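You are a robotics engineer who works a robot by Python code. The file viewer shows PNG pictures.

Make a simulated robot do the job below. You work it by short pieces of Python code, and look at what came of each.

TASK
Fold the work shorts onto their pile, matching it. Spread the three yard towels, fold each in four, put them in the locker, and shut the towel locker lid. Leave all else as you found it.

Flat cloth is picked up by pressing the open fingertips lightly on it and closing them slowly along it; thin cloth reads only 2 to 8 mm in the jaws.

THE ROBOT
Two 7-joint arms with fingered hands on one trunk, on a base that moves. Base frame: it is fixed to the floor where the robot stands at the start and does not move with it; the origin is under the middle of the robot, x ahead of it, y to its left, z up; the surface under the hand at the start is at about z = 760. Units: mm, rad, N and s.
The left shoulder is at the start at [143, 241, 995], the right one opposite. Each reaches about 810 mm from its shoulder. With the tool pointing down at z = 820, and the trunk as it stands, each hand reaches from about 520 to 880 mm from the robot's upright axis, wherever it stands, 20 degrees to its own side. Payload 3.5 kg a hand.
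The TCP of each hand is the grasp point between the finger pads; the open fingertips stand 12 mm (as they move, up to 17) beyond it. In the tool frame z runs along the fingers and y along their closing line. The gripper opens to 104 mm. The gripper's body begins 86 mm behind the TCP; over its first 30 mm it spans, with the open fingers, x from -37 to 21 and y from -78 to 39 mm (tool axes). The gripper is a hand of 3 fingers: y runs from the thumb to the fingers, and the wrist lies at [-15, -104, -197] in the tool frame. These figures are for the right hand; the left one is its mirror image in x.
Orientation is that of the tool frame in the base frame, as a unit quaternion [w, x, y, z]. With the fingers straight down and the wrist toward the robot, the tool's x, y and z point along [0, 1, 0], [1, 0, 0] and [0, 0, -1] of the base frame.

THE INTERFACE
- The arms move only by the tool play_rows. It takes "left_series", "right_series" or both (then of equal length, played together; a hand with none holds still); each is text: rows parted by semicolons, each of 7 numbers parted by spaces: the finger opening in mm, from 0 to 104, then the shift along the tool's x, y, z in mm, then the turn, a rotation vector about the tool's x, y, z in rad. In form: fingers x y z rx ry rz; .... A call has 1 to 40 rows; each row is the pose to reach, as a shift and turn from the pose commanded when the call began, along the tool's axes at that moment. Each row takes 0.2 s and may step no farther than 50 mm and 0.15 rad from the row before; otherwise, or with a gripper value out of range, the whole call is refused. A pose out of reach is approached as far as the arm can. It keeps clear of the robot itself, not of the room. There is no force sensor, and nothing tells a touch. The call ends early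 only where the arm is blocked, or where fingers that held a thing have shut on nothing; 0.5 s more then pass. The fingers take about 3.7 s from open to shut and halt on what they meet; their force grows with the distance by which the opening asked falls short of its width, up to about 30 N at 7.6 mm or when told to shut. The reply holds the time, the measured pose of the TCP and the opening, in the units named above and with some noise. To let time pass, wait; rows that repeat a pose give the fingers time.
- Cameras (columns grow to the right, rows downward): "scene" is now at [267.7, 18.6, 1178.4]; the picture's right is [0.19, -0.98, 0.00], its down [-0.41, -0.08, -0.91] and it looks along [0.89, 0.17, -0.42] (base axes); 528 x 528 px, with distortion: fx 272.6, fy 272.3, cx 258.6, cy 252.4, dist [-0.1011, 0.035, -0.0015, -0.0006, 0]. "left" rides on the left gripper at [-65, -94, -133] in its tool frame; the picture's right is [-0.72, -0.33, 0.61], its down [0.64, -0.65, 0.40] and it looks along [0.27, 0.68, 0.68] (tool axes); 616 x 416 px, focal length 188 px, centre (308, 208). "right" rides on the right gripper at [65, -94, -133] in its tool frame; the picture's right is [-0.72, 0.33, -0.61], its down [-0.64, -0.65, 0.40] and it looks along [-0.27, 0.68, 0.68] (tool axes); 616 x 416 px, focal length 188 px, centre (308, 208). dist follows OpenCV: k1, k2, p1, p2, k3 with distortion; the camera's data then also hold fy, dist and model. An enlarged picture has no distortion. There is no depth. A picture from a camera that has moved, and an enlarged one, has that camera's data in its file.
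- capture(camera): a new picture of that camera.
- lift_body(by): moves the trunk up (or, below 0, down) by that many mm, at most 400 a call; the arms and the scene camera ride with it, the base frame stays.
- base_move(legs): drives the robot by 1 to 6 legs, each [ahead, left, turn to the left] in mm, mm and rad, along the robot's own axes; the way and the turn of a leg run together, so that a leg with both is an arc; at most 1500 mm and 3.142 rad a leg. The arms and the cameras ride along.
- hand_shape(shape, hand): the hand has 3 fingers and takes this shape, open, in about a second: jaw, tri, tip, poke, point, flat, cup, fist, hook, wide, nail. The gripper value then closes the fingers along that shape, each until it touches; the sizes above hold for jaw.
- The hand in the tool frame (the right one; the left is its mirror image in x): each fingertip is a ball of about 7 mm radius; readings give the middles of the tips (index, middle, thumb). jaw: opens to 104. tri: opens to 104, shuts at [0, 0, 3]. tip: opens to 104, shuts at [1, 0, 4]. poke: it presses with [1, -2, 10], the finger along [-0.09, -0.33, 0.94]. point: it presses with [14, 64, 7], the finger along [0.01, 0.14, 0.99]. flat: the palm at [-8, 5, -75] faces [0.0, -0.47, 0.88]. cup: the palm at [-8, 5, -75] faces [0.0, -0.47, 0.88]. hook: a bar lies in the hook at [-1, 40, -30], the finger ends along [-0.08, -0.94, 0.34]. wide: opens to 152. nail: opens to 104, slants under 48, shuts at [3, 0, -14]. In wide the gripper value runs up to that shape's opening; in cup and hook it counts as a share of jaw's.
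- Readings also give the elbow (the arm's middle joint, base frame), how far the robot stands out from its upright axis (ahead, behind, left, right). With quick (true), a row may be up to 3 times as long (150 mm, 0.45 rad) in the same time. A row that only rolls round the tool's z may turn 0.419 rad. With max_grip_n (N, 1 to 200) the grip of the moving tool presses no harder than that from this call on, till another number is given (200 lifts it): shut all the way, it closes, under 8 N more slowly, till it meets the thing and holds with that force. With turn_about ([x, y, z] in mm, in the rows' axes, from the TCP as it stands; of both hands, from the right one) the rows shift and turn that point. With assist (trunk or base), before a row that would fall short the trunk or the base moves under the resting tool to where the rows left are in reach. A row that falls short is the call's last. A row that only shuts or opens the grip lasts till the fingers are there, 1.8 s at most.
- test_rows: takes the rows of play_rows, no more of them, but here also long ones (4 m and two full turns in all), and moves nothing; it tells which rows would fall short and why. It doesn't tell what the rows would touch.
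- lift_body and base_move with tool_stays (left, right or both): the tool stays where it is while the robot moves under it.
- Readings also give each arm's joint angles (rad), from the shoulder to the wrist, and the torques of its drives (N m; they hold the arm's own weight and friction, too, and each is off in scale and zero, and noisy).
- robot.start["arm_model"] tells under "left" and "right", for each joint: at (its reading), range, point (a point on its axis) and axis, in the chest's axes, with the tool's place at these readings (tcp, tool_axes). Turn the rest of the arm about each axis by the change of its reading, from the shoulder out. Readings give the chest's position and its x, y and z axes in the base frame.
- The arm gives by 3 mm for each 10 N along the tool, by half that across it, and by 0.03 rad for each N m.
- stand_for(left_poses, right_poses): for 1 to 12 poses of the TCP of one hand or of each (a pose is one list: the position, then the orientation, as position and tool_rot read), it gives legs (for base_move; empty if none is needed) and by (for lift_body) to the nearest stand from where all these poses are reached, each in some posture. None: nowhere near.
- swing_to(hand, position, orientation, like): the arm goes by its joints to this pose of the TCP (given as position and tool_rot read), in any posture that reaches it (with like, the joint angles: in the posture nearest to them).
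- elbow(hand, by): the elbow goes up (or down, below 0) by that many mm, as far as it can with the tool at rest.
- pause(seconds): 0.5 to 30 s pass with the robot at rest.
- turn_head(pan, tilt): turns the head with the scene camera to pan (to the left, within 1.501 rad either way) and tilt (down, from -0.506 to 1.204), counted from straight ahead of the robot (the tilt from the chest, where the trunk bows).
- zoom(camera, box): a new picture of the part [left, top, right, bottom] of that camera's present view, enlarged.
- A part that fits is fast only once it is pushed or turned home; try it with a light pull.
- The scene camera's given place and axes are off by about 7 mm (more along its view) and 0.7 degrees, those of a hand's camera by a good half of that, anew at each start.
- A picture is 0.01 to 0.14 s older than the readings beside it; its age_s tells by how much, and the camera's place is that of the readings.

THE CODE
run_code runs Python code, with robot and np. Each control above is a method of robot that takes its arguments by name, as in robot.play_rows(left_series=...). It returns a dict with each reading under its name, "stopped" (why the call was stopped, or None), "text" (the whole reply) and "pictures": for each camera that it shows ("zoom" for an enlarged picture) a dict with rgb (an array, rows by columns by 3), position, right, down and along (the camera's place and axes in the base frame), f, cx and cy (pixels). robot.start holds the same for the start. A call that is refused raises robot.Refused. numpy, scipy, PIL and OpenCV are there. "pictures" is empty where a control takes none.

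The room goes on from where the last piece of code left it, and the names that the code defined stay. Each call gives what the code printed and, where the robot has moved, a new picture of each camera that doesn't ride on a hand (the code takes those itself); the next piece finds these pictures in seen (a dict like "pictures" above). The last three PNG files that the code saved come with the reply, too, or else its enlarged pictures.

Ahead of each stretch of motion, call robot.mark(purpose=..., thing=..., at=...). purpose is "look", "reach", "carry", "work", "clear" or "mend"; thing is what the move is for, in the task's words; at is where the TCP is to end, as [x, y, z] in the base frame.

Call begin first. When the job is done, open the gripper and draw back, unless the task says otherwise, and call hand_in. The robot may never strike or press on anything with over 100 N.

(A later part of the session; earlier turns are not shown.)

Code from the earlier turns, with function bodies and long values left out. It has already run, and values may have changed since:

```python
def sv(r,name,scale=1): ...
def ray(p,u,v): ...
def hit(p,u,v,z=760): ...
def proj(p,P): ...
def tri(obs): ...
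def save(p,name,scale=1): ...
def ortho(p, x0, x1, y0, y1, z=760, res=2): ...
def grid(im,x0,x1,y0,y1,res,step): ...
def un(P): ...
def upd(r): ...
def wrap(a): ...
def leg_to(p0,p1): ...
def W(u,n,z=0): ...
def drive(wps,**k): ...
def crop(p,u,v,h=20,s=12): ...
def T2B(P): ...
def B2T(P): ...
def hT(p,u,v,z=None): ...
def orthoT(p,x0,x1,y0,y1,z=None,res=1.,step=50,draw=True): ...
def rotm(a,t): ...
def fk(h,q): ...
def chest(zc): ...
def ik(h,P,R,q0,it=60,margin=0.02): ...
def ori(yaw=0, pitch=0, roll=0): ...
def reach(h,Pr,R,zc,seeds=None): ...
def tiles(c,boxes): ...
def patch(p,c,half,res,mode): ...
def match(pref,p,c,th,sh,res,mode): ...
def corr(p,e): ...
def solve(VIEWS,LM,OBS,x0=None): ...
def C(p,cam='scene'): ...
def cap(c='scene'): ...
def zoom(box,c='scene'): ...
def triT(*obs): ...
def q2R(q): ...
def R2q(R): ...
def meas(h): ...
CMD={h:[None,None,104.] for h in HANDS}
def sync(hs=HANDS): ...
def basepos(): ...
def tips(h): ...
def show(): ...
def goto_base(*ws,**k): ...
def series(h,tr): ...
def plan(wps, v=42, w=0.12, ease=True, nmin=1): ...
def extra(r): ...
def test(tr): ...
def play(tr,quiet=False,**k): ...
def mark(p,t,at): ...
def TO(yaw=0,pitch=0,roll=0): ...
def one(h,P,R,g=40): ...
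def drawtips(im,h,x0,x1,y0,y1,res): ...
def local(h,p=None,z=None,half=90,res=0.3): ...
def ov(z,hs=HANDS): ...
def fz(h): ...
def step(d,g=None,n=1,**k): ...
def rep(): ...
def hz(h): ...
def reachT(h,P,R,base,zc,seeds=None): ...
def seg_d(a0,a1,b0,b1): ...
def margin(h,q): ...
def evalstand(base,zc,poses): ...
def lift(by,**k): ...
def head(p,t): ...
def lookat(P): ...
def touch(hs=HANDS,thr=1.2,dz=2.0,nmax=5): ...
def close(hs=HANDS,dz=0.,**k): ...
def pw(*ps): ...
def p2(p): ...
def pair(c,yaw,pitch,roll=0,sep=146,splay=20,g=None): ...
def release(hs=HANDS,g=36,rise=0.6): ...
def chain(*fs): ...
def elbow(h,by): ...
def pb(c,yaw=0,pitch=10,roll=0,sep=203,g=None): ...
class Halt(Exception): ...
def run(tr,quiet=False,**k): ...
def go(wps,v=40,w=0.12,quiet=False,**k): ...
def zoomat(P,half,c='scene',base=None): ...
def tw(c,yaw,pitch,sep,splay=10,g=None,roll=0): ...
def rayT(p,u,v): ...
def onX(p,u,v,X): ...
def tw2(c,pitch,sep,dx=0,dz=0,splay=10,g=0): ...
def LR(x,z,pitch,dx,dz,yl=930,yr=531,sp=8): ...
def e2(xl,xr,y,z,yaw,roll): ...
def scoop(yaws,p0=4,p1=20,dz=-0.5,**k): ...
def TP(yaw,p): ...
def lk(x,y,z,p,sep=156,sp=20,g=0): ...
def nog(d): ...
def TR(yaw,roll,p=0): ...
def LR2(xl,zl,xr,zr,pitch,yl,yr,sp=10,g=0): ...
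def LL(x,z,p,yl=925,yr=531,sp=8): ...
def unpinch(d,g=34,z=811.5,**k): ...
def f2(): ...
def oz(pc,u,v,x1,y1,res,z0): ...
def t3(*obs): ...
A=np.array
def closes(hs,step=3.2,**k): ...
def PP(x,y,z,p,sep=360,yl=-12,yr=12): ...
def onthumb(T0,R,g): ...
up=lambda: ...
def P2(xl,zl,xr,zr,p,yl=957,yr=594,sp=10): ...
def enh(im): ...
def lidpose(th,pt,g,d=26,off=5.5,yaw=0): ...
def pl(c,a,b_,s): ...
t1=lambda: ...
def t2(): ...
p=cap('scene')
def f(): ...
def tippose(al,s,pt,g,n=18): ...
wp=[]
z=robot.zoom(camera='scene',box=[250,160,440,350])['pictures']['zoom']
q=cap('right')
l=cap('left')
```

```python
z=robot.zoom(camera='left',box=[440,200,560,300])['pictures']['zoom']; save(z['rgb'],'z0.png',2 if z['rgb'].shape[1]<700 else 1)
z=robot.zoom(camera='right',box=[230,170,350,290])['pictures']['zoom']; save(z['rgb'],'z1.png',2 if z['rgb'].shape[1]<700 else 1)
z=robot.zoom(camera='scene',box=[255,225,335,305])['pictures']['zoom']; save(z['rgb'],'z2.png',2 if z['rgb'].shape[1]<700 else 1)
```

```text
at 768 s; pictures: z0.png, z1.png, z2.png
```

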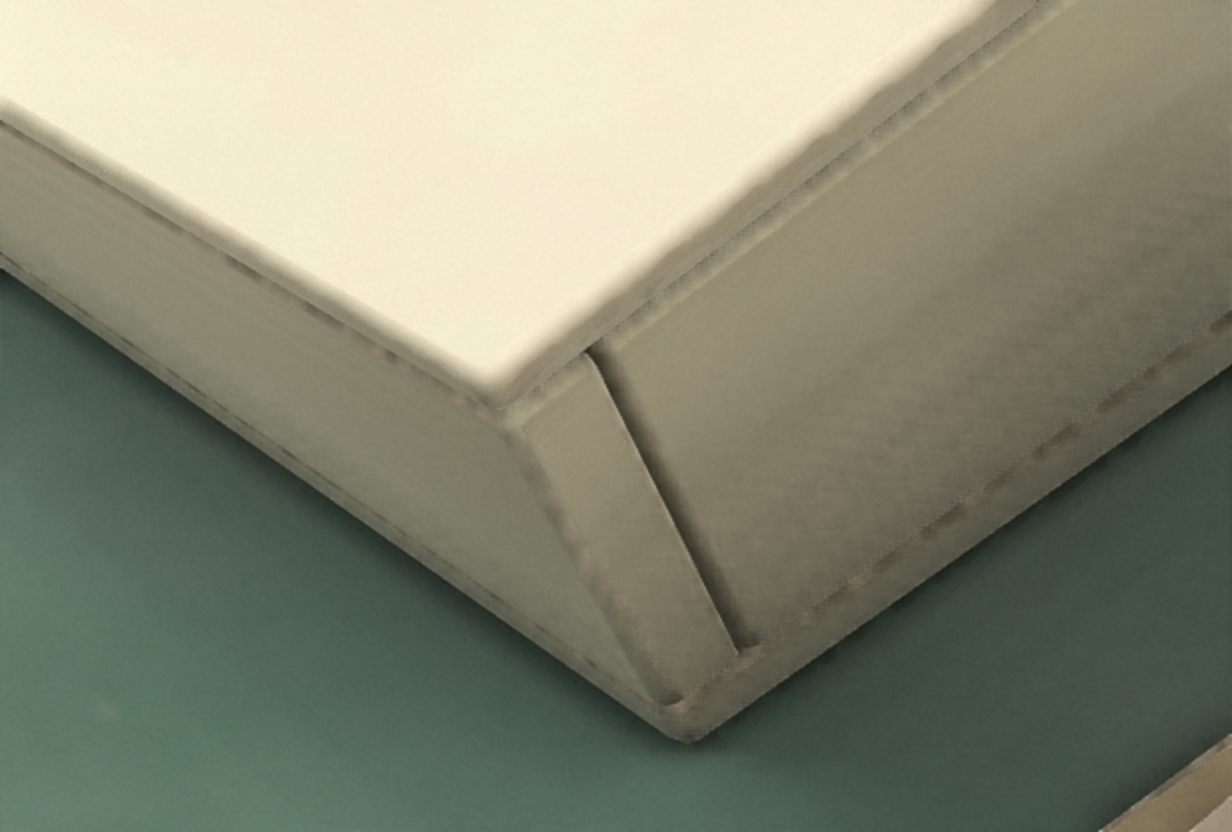

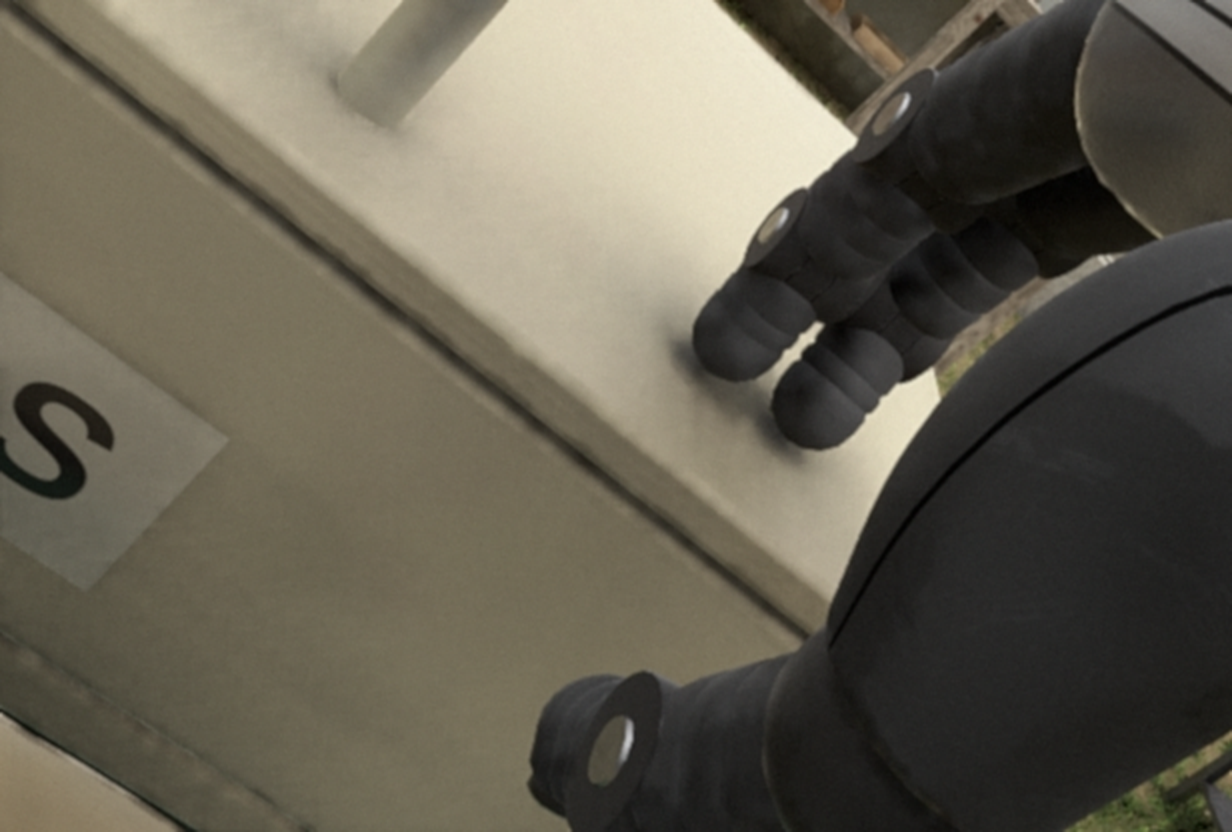

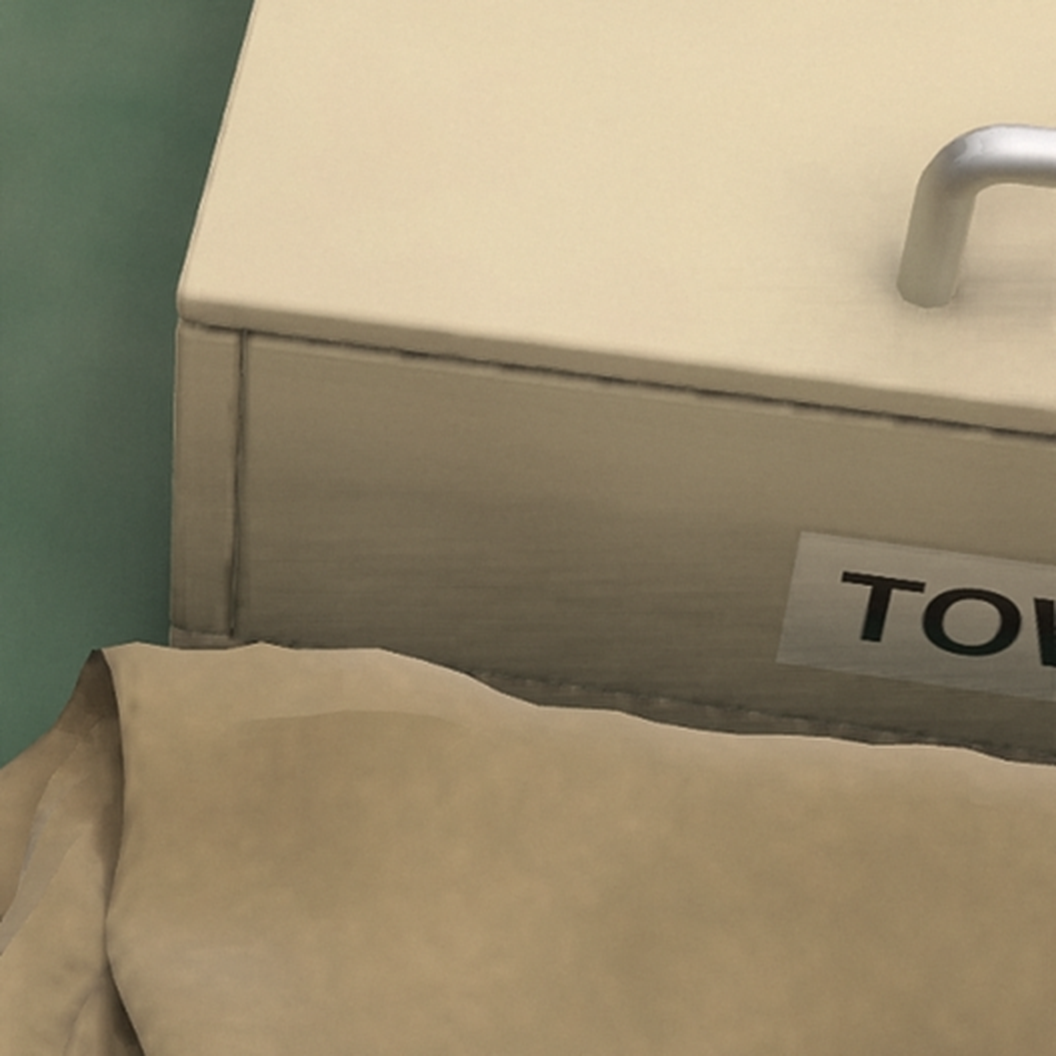

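```python
Rr=CMD['right'][1]; Rl=CMD['left'][1]
mark('clear','towel locker lid',A([290,20,1020]))
tr=plan({'right':[(A([350,78,945.]),Rr,56),(A([290,20,1020.]),Rr,80)],
         'left':[(A([375,490,1008.]),Rl,56),(A([330,540,1025.]),Rl,80)]})
run(tr)
p=cap('scene'); save(p['rgb'],'s0.png',2)
z=robot.zoom(camera='scene',box=[200,180,460,440])['pictures']['zoom']; save(z['rgb'],'z0.png',2)
q=cap('right'); save(q['rgb'],'r0.png',2)
```

```text
left [ 329.7  540.4 1024.9] err [-0.3  0.4 -0.1] rot [-0.1 -0.  -0. ] grip 80.4 tipz [1036.1 1035.  1007.4] elb [ -35.  747. 1107.] q [ 1.5   0.79 -1.16  1.83  0.85 -1.1   0.75]
right [ 289.3   20.  1019.6] err [-0.7 -0.  -0.4] rot [ 0.   0.1 -0.1] grip 78.6 tipz [1036.5 1036.   996.2] elb [ -20. -243. 1154.] q [ 1.89  1.49 -1.72  2.49  0.5  -1.23  1.4 ]
base [-255.1  258.2   10.9] chest 1153.9 t 769.6
at 770 s; pictures: scene, s0.png, z0.png, r0.png
```

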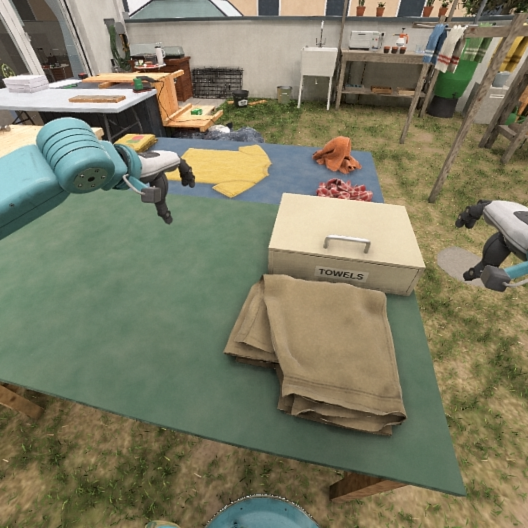

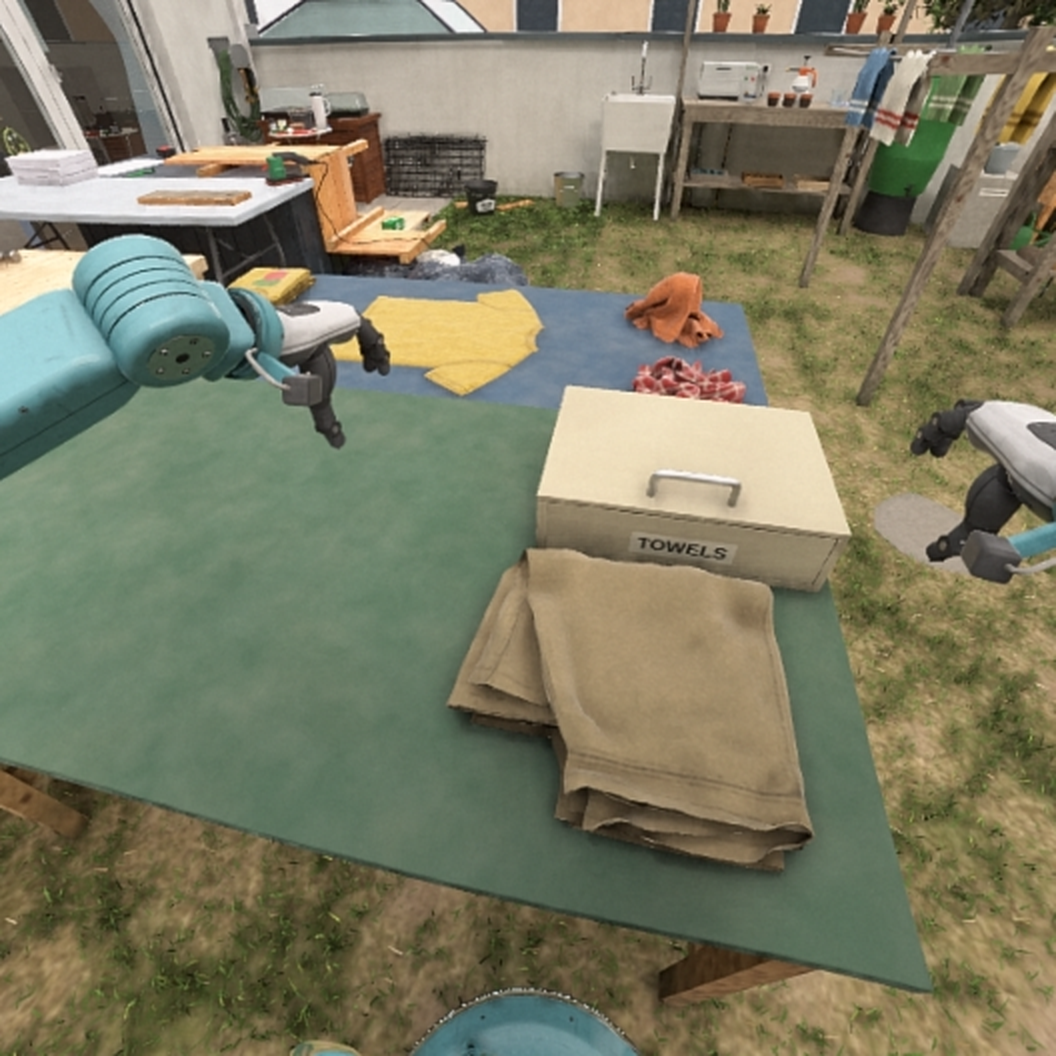

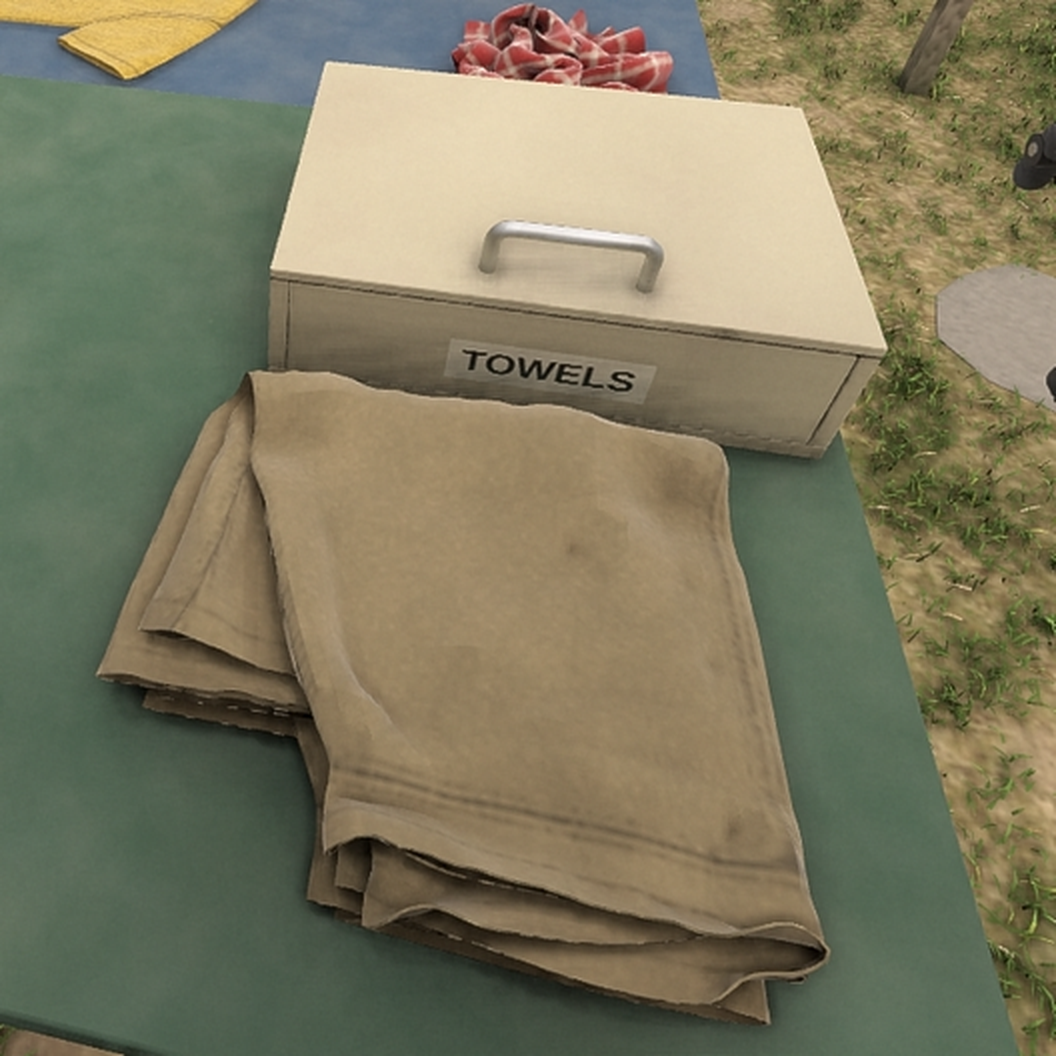

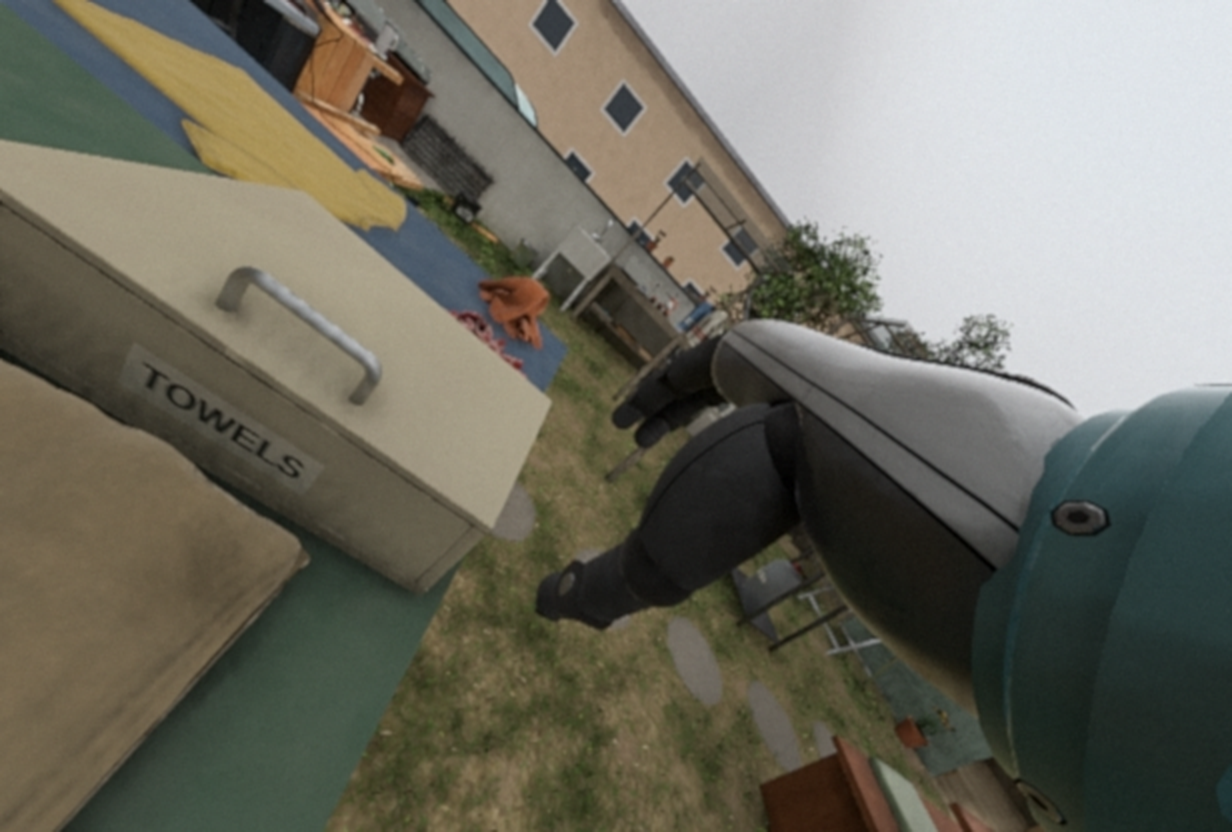

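Request:
hand_in()

```text
Handed in.
```

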